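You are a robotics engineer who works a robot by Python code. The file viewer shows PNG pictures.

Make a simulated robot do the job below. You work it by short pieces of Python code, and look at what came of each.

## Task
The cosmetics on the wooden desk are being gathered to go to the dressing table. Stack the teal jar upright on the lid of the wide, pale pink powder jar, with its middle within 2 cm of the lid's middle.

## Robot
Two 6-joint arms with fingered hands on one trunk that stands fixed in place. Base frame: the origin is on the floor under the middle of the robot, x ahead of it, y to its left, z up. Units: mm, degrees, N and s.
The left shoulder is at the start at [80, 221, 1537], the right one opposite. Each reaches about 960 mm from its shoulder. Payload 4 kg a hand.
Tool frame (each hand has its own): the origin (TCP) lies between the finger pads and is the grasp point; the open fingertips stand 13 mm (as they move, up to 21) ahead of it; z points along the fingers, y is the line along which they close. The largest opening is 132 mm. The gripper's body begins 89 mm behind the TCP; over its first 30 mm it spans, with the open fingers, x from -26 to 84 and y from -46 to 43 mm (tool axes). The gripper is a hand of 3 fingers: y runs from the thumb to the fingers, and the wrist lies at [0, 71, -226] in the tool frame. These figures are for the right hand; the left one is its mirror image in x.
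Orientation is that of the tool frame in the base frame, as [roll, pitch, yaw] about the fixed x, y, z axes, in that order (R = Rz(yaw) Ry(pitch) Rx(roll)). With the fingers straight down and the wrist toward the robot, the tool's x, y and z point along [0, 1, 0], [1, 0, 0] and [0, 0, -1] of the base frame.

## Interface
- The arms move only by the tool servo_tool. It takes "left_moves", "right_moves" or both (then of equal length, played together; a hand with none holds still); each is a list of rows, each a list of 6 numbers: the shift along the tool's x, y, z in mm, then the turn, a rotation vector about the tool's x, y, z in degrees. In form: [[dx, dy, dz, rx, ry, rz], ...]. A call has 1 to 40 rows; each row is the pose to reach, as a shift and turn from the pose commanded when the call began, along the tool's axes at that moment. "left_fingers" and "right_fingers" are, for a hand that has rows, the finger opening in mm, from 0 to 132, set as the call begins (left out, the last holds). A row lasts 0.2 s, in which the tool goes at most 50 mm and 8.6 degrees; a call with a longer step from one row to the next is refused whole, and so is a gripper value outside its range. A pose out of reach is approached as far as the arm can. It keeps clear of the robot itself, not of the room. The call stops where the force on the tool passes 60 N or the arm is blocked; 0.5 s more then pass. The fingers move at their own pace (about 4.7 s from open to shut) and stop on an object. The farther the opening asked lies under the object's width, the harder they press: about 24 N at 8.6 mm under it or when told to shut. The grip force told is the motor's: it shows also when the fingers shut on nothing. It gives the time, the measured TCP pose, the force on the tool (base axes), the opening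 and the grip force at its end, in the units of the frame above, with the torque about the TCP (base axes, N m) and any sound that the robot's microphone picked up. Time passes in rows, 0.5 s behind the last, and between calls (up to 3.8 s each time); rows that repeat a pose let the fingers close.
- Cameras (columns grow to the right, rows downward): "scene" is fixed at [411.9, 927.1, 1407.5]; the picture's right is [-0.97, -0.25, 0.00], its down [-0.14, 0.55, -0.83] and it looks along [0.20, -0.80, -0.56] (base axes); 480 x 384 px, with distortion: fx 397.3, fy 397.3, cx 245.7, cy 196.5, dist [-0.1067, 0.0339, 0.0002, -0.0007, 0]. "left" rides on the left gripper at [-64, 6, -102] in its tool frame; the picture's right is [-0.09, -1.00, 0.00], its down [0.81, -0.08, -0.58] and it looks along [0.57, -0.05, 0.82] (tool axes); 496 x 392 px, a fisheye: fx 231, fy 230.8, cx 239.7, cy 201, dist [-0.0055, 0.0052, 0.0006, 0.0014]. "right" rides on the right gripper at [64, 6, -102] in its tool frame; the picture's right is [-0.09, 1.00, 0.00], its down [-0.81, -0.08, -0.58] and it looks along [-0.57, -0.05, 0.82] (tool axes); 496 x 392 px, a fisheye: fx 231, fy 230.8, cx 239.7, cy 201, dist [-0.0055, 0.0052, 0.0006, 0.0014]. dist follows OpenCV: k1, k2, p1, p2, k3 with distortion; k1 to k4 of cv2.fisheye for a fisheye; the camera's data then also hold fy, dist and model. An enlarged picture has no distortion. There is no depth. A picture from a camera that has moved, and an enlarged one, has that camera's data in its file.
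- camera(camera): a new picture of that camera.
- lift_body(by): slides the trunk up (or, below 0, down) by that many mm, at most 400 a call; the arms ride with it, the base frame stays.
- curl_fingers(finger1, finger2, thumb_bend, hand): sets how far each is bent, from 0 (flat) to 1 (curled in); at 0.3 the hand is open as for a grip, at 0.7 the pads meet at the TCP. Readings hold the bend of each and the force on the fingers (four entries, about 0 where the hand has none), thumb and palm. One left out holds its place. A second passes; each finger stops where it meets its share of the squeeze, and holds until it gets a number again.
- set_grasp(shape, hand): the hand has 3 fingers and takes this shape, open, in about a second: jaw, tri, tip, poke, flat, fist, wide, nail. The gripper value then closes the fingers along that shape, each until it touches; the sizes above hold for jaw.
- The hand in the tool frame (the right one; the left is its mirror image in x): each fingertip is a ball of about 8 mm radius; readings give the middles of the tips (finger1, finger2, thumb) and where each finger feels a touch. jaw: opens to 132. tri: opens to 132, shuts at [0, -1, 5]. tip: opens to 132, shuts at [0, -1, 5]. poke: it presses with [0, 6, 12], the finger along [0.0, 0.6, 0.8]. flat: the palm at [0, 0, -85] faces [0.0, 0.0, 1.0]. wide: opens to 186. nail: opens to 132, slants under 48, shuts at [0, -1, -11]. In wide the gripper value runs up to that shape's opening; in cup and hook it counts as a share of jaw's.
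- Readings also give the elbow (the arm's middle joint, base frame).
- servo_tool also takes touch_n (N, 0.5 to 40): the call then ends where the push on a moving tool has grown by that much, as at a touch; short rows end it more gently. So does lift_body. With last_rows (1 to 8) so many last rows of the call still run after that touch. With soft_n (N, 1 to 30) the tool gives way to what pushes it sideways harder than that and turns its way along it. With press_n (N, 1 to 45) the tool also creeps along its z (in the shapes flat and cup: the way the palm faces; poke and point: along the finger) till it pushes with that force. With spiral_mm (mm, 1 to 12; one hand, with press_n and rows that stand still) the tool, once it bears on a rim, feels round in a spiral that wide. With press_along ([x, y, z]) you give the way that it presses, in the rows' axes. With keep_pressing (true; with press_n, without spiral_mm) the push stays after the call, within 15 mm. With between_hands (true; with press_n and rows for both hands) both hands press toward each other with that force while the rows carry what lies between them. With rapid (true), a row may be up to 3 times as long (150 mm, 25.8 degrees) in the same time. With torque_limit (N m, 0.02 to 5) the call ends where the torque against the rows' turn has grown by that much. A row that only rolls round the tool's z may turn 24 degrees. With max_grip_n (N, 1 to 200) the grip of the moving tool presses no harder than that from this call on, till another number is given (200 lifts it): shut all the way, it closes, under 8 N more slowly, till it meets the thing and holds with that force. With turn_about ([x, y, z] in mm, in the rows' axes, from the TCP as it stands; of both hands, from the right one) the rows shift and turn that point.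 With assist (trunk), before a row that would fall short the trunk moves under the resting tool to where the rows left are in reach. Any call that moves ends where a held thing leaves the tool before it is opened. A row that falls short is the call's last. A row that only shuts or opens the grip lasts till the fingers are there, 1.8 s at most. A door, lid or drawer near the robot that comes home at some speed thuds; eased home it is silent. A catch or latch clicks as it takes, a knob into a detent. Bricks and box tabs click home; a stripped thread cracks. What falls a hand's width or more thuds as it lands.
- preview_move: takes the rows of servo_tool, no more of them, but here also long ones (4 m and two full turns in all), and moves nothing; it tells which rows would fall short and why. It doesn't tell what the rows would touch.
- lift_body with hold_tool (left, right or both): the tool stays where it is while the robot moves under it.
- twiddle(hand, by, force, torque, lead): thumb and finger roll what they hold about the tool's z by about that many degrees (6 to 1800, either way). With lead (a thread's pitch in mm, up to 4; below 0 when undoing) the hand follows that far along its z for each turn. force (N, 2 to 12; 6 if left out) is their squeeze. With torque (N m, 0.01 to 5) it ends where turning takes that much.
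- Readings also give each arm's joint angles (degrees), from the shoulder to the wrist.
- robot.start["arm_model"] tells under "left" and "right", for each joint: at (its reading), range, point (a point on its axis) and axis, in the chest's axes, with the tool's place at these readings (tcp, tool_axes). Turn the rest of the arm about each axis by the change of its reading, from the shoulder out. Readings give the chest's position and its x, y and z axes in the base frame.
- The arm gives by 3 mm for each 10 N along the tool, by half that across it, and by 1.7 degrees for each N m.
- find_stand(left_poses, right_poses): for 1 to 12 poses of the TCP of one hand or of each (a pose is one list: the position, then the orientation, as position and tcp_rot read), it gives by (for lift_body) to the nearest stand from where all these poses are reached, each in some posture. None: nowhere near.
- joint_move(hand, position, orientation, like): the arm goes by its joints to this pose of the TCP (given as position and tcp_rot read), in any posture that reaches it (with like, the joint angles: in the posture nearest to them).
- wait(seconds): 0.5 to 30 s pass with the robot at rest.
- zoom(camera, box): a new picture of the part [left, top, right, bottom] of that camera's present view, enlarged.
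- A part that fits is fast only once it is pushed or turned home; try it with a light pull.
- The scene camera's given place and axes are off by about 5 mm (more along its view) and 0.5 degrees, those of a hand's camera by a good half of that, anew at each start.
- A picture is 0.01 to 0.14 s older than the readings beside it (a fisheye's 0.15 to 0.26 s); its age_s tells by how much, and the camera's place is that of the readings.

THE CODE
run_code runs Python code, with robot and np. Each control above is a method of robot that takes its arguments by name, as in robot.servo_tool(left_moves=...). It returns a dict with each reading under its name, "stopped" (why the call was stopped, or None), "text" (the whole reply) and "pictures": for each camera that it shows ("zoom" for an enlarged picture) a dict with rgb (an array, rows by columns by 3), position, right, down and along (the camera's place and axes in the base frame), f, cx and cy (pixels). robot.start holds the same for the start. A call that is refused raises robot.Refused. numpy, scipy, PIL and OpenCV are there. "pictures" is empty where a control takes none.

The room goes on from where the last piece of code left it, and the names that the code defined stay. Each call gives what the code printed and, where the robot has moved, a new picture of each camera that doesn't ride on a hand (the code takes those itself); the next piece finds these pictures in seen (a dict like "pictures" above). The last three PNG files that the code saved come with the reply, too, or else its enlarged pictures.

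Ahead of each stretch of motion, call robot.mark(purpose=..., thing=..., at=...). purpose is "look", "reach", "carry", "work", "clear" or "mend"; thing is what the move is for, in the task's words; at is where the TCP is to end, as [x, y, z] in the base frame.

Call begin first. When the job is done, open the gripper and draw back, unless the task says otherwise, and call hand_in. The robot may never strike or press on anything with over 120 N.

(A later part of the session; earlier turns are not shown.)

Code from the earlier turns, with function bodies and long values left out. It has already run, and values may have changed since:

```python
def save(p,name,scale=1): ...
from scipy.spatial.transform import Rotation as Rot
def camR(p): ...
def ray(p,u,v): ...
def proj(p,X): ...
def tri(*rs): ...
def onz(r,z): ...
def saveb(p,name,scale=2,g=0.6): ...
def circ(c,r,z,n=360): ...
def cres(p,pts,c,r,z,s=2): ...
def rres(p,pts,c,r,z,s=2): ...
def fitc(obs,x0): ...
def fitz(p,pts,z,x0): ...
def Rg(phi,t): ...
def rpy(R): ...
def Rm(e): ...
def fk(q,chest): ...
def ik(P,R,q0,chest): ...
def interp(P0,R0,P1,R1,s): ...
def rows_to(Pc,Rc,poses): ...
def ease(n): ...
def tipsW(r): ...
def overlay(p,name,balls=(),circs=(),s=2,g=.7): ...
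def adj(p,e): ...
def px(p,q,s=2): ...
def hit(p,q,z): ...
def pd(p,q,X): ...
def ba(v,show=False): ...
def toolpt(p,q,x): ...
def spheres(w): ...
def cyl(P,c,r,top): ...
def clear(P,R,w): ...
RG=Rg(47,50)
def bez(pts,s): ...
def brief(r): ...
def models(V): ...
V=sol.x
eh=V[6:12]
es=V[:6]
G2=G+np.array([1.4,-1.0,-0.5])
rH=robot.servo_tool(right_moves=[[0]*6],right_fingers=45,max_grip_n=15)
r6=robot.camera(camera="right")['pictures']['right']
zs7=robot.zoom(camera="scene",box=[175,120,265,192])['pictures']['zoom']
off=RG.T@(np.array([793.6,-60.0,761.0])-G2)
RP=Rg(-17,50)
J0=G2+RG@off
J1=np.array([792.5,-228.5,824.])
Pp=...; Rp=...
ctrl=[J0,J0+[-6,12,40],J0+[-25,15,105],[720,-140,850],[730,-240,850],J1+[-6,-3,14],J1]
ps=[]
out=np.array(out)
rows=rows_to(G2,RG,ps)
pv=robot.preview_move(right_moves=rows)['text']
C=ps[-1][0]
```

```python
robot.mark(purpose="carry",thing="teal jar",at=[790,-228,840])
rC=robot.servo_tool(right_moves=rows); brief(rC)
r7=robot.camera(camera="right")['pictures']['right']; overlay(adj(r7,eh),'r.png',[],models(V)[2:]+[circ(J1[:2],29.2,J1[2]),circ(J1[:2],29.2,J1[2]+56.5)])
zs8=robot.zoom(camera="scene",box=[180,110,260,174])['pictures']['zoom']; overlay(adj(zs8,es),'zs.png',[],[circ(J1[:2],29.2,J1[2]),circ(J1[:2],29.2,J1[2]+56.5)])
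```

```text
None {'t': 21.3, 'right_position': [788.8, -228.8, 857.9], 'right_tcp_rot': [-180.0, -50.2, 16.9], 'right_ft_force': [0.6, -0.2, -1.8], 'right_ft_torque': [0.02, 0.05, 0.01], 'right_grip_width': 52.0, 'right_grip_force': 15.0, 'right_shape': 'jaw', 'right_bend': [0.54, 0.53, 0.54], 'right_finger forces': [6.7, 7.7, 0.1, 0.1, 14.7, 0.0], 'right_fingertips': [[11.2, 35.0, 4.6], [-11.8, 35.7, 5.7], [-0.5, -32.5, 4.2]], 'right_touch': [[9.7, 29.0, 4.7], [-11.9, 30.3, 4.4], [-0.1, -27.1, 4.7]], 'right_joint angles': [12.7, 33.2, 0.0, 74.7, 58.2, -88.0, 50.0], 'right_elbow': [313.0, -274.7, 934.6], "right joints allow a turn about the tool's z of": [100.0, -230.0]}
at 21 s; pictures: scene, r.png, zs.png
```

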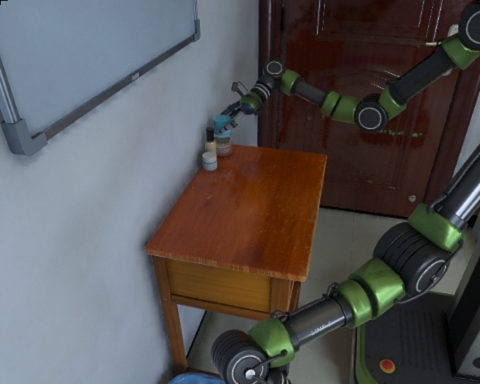

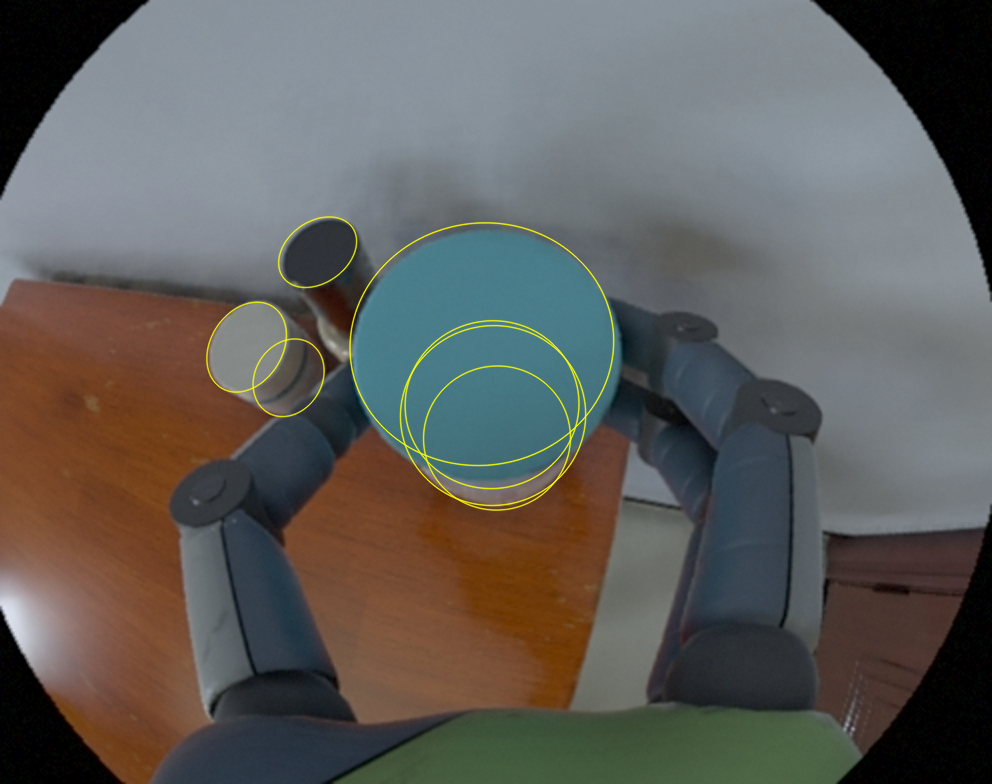

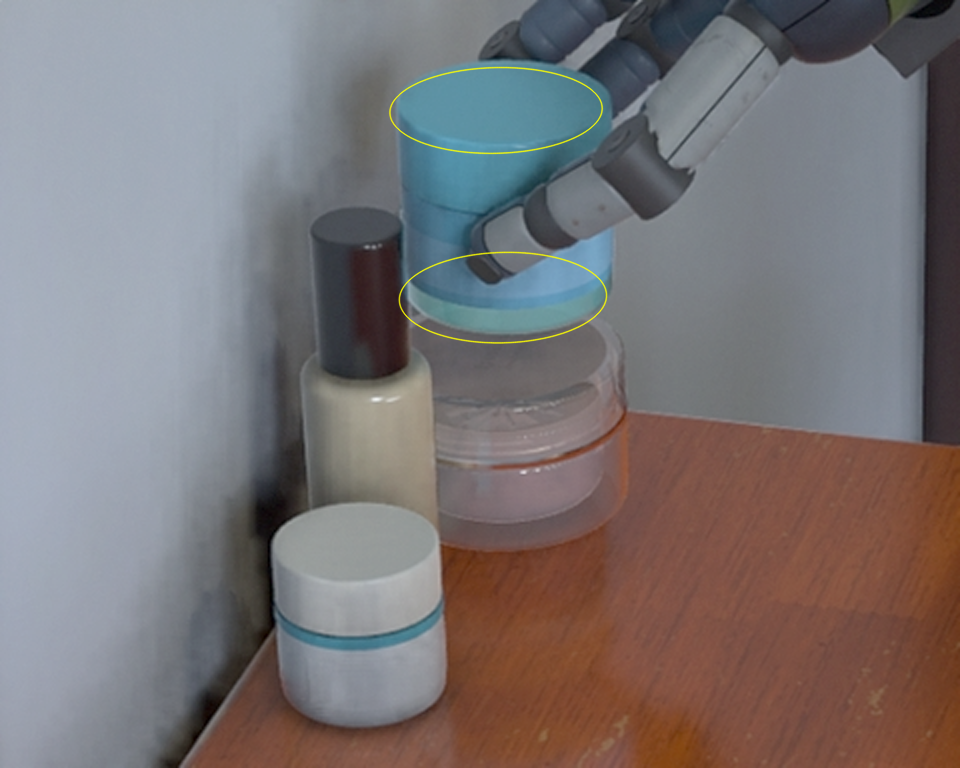

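```python
dzs=[4,8,11,13.5,15.5,17,18.2,19.4,20.6,21.8,23]
ps=[(C+np.array([2.5*min(1,d/11),1.5*min(1,d/11),-d]),RP) for d in dzs]
rD=robot.servo_tool(right_moves=rows_to(C,RP,ps),touch_n=2.5); brief(rD)
zs9=robot.zoom(camera="scene",box=[180,110,260,174])['pictures']['zoom']; overlay(adj(zs9,es),'zs.png',[],[circ(V[23:25],29.2,V[25]),circ(V[23:25],29.2,V[25]+56.5)])
r8=robot.camera(camera="right")['pictures']['right']; saveb(r8,'r.png',2,.7)
```

```text
stopped in row 10 (right hand): the force on the tool changed by as much as was asked; the commanded pose now lies on the row's line, as far along as the tool got {'t': 23.8, 'right_position': [791.5, -226.4, 839.7], 'right_tcp_rot': [179.8, -50.1, 17.0], 'right_ft_force': [-0.6, 0.1, 1.0], 'right_ft_torque': [-0.05, 0.0, 0.0], 'right_grip_width': 51.5, 'right_grip_force': 15.0, 'right_shape': 'jaw', 'right_bend': [0.54, 0.54, 0.55], 'right_finger forces': [7.1, 8.0, 0.1, 0.1, 14.6, 0.0], 'right_fingertips': [[12.1, 33.8, 5.3], [-11.9, 35.3, 4.8], [0.3, -34.1, 4.3]], 'right_touch': [[10.5, 29.6, 4.8], [-12.0, 28.5, 5.0], [-0.1, -28.7, 4.8]], 'right_joint angles': [12.4, 33.1, 0.0, 72.0, 58.1, -86.2, 47.7], 'right_elbow': [311.0, -271.5, 934.1], "right joints allow a turn about the tool's z of": [100.0, -230.0]}
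at 24 s; pictures: scene, zs.png, r.png
```

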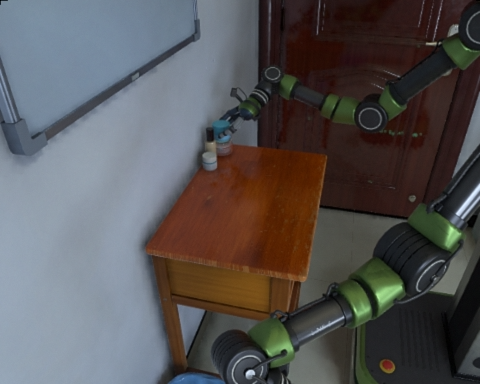

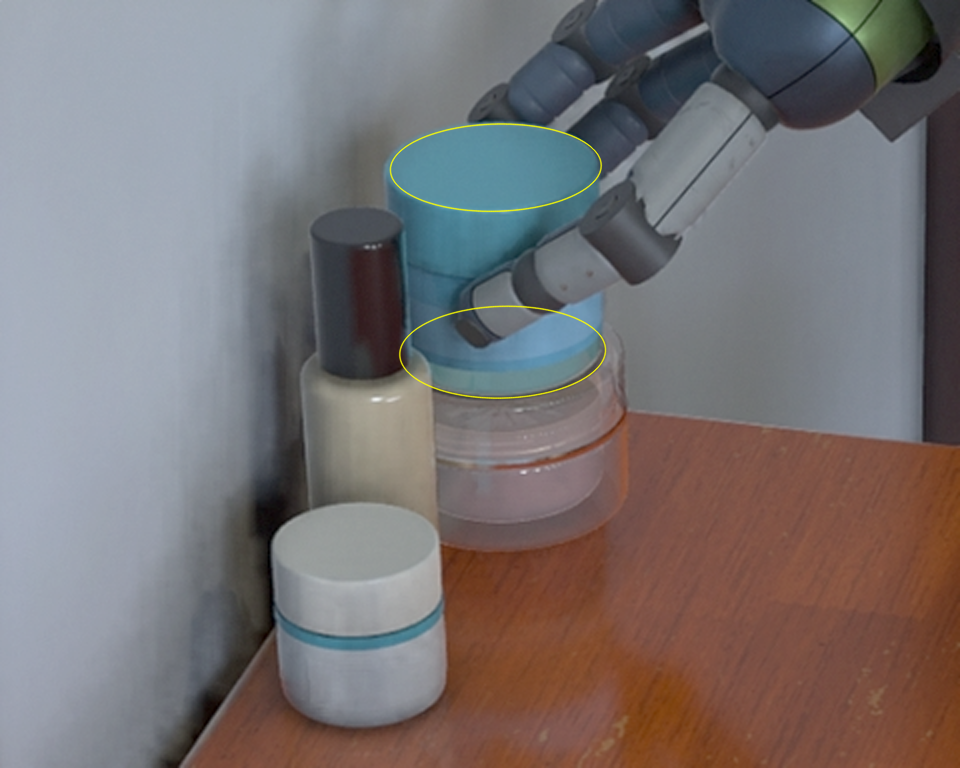

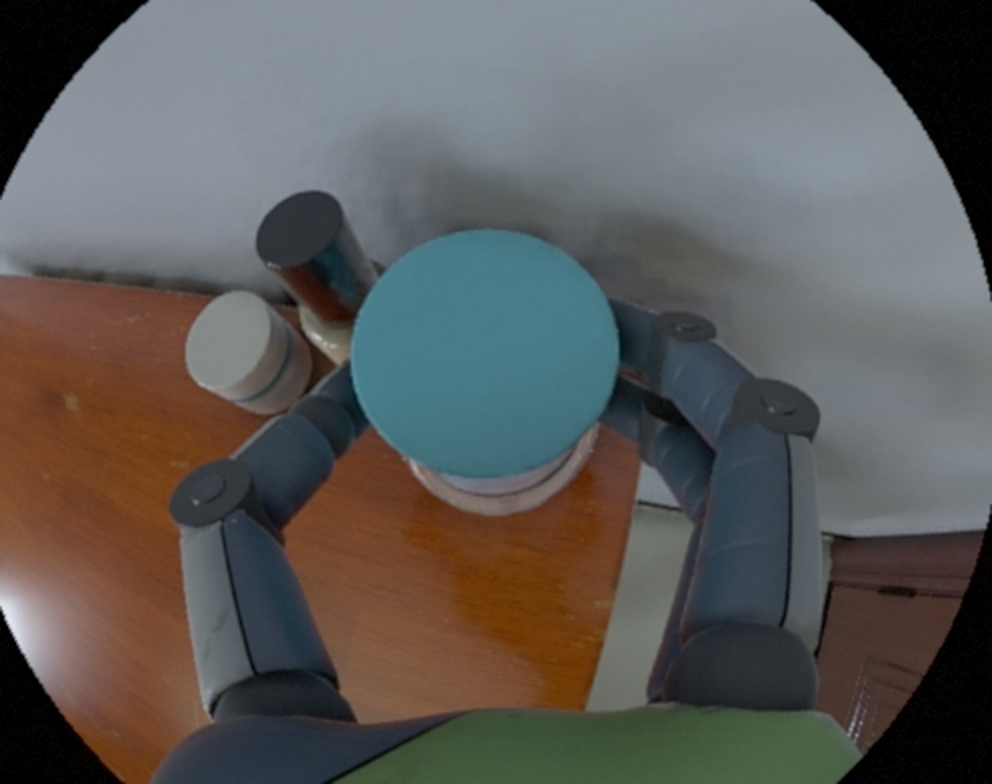

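```python
D=np.array(rD['right_position']); E=D-140*RP[:,2]
print(clear(D,RP,75))
rows=[[0,0,float(-140*s),0,0,0] for s in ease(8)]
pv=robot.preview_move(right_moves=rows)['text']; print(pv); assert 'every row' in pv
robot.mark(purpose="clear",thing="teal jar",at=[float(a) for a in E.round()])
rO=robot.servo_tool(right_moves=[[0]*6],right_fingers=75); brief(rO)
assert rO['right_grip_width']>70 and max(rO['right_finger forces'])<0.6
rE=robot.servo_tool(right_moves=rows); brief(rE)
zs10=robot.zoom(camera="scene",box=[180,110,260,174])['pictures']['zoom']; saveb(zs10,'zs.png',2,.7)
r9=robot.camera(camera="right")['pictures']['right']; overlay(adj(r9,eh),'r.png',[],models(V)[2:])
ze=robot.zoom(camera="right",box=[160,10,300,150])['pictures']['zoom']; saveb(ze,'ze.png',2,.7)
```

```text
{'wall': 18.3, 'desk': 58.3, 'teal': 86.7, 'white': 48.7, 'cap': 12.3, 'bottle': 9.8, 'powder': 14.2}
every row is in reach
right fingertips at the last pose, as now bent (base frame): [[709.0, -287.0, 935.0], [695.0, -292.0, 917.0], [682.0, -224.0, 927.0]]
None {'t': 24.9, 'right_position': [790.9, -226.5, 839.8], 'right_tcp_rot': [180.0, -50.1, 16.8], 'right_ft_force': [-0.5, -0.8, 0.5], 'right_mean force': [-0.08, -0.23, 0.3], 'right_ft_torque': [0.01, -0.01, -0.01], 'right_grip_width': 74.2, 'right_grip_force': 0.0, 'right_shape': 'jaw', 'right_bend': [0.47, 0.48, 0.48], 'right_finger forces': [0.0, 0.1, 0.0, 0.0, 0.0, 0.0], 'right_fingertips': [[12.0, 45.2, 5.9], [-11.3, 44.4, 6.2], [0.1, -46.2, 3.8]], 'right_joint angles': [12.5, 33.0, 0.0, 72.1, 58.3, -86.3, 47.7], 'right_elbow': [311.0, -271.5, 934.1], "right joints allow a turn about the tool's z of": [100.0, -230.0]}
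None {'t': 27.2, 'right_position': [688.4, -257.5, 929.4], 'right_tcp_rot': [180.0, -50.1, 16.8], 'right_ft_force': [0.3, -0.9, 0.5], 'right_ft_torque': [0.03, 0.01, -0.01], 'right_grip_width': 74.4, 'right_grip_force': 0.0, 'right_shape': 'jaw', 'right_bend': [0.47, 0.48, 0.48], 'right_finger forces': [0.0, 0.0, 0.0, 0.1, 0.0, 0.1], 'right_fingertips': [[12.0, 45.2, 5.9], [-11.3, 44.4, 6.2], [0.1, -46.2, 3.8]], 'right_joint angles': [18.7, 24.3, 0.0, 102.4, 62.2, -101.9, 63.6], 'right_elbow': [257.9, -280.2, 902.4], "right joints allow a turn about the tool's z of": [100.0, -20.0]}
at 27 s; pictures: scene, zs.png, r.png, ze.png
```

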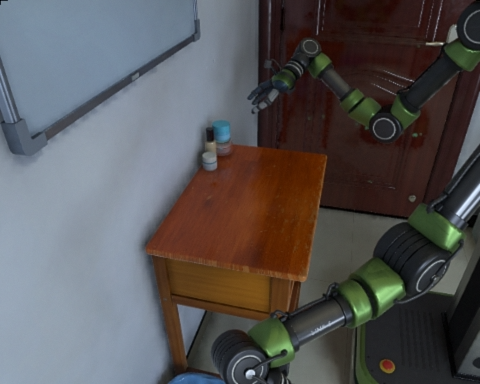

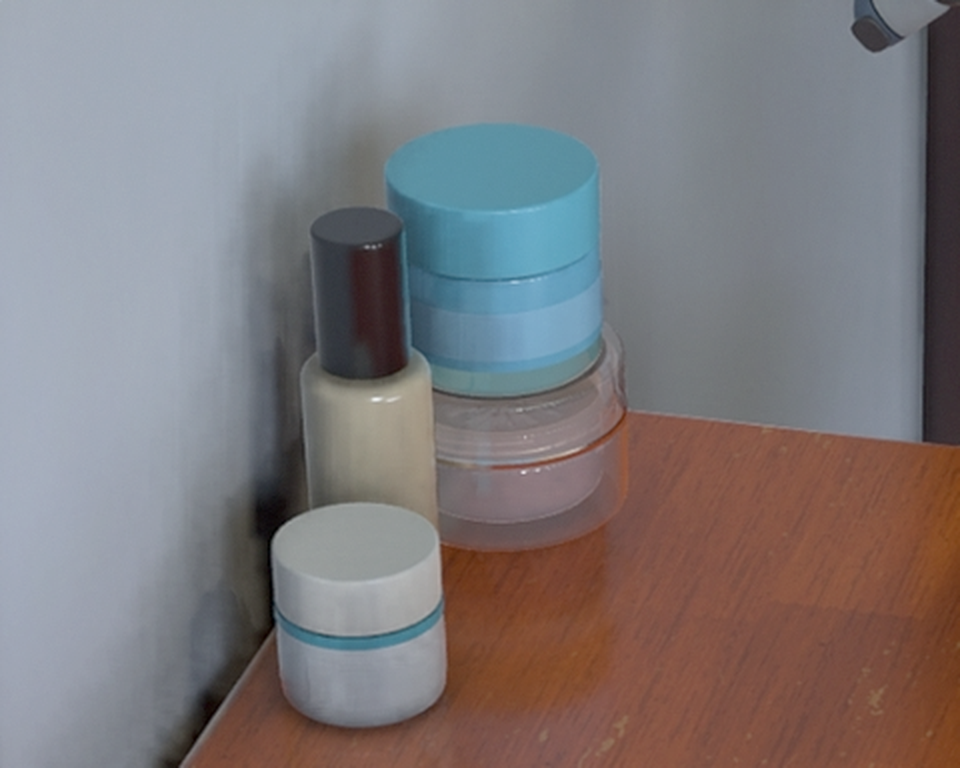

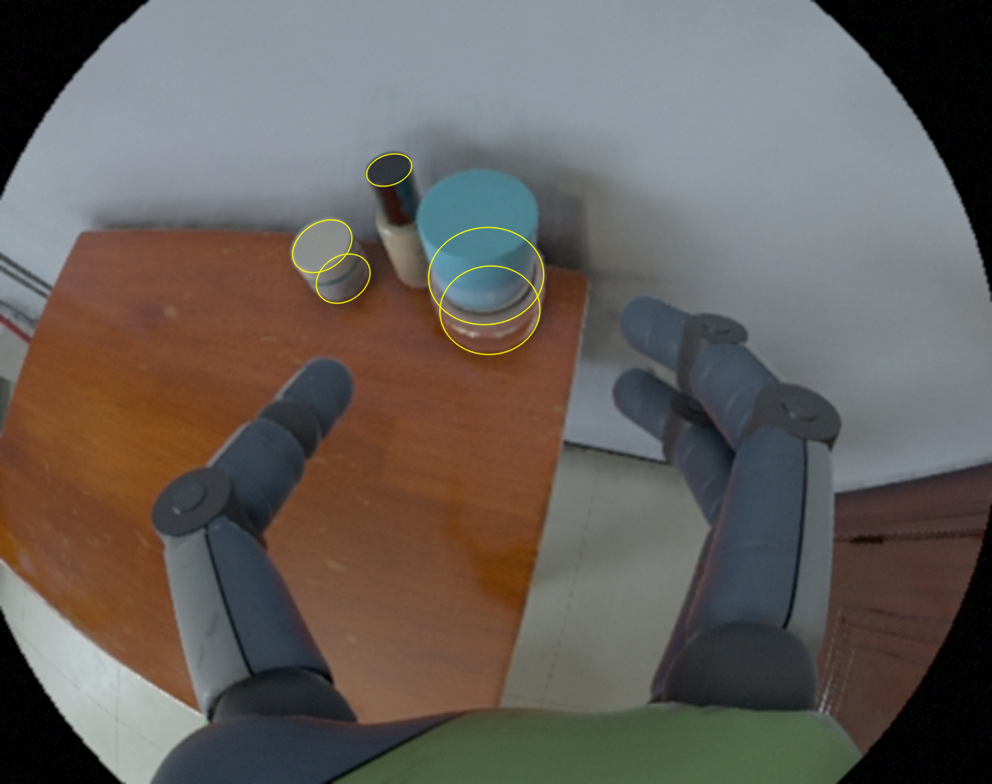

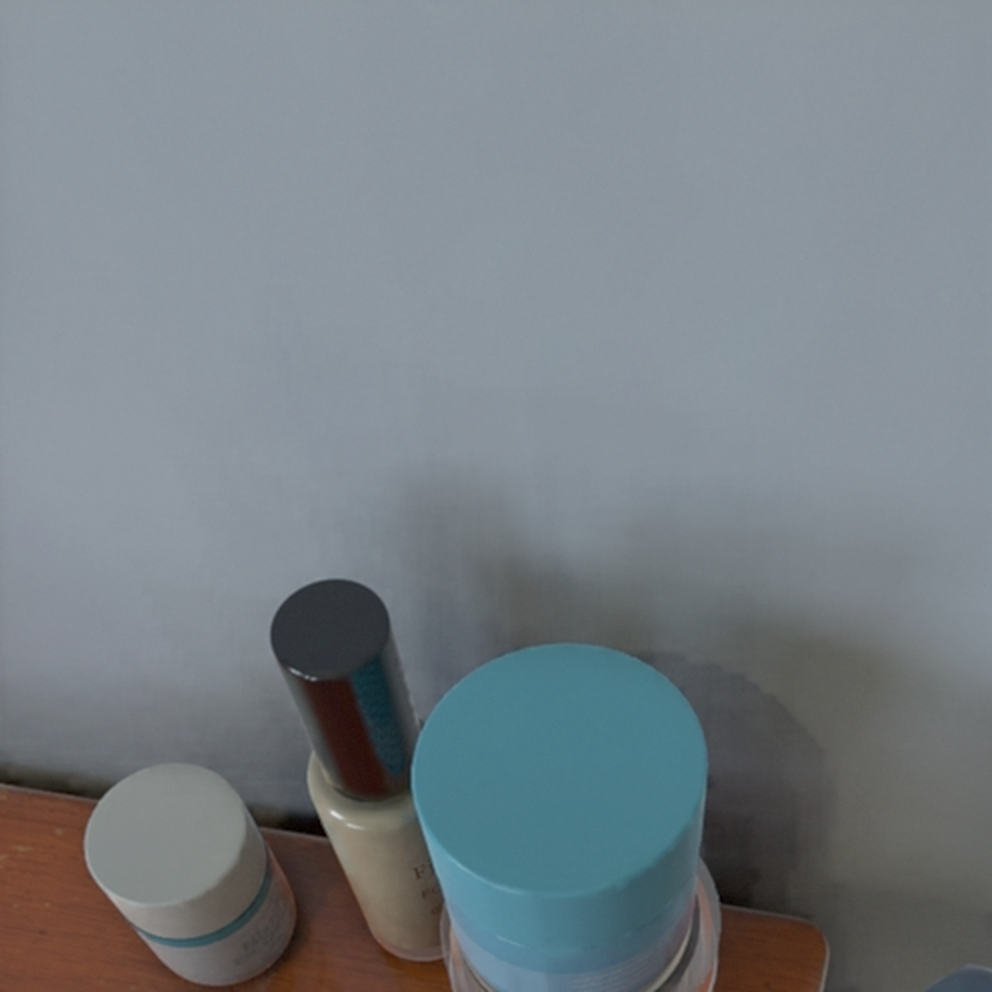

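```python
t_s=[(386,172),(420,137),(495,123),(565,135),(599,166),(560,201),(490,211),(420,199)]
t_e=[(570,643),(470,675),(413,770),(450,856),(550,893),(650,866),(707,770),(670,682)]
c,res=fitc([(adj(zs10,es),t_s),(adj(ze,eh),t_e)],[793,-228,864,29]); print(c,res,'offset mm',np.linalg.norm(c[:2]-V[23:25]).round(1))
```

```text
[ 793.8 -227.4  863.9   29.4] [-0.  -0.4  0.1 -0.6  0.2  0.8 -0.1 -0.9  0.6  0.3  0.2 -0.2 -0.4  0.3  0.2  0.1] offset mm 1.0
at 27 s; pictures: none, as the robot has not moved
```

Request:
hand_in()

```text
Handed in.
```

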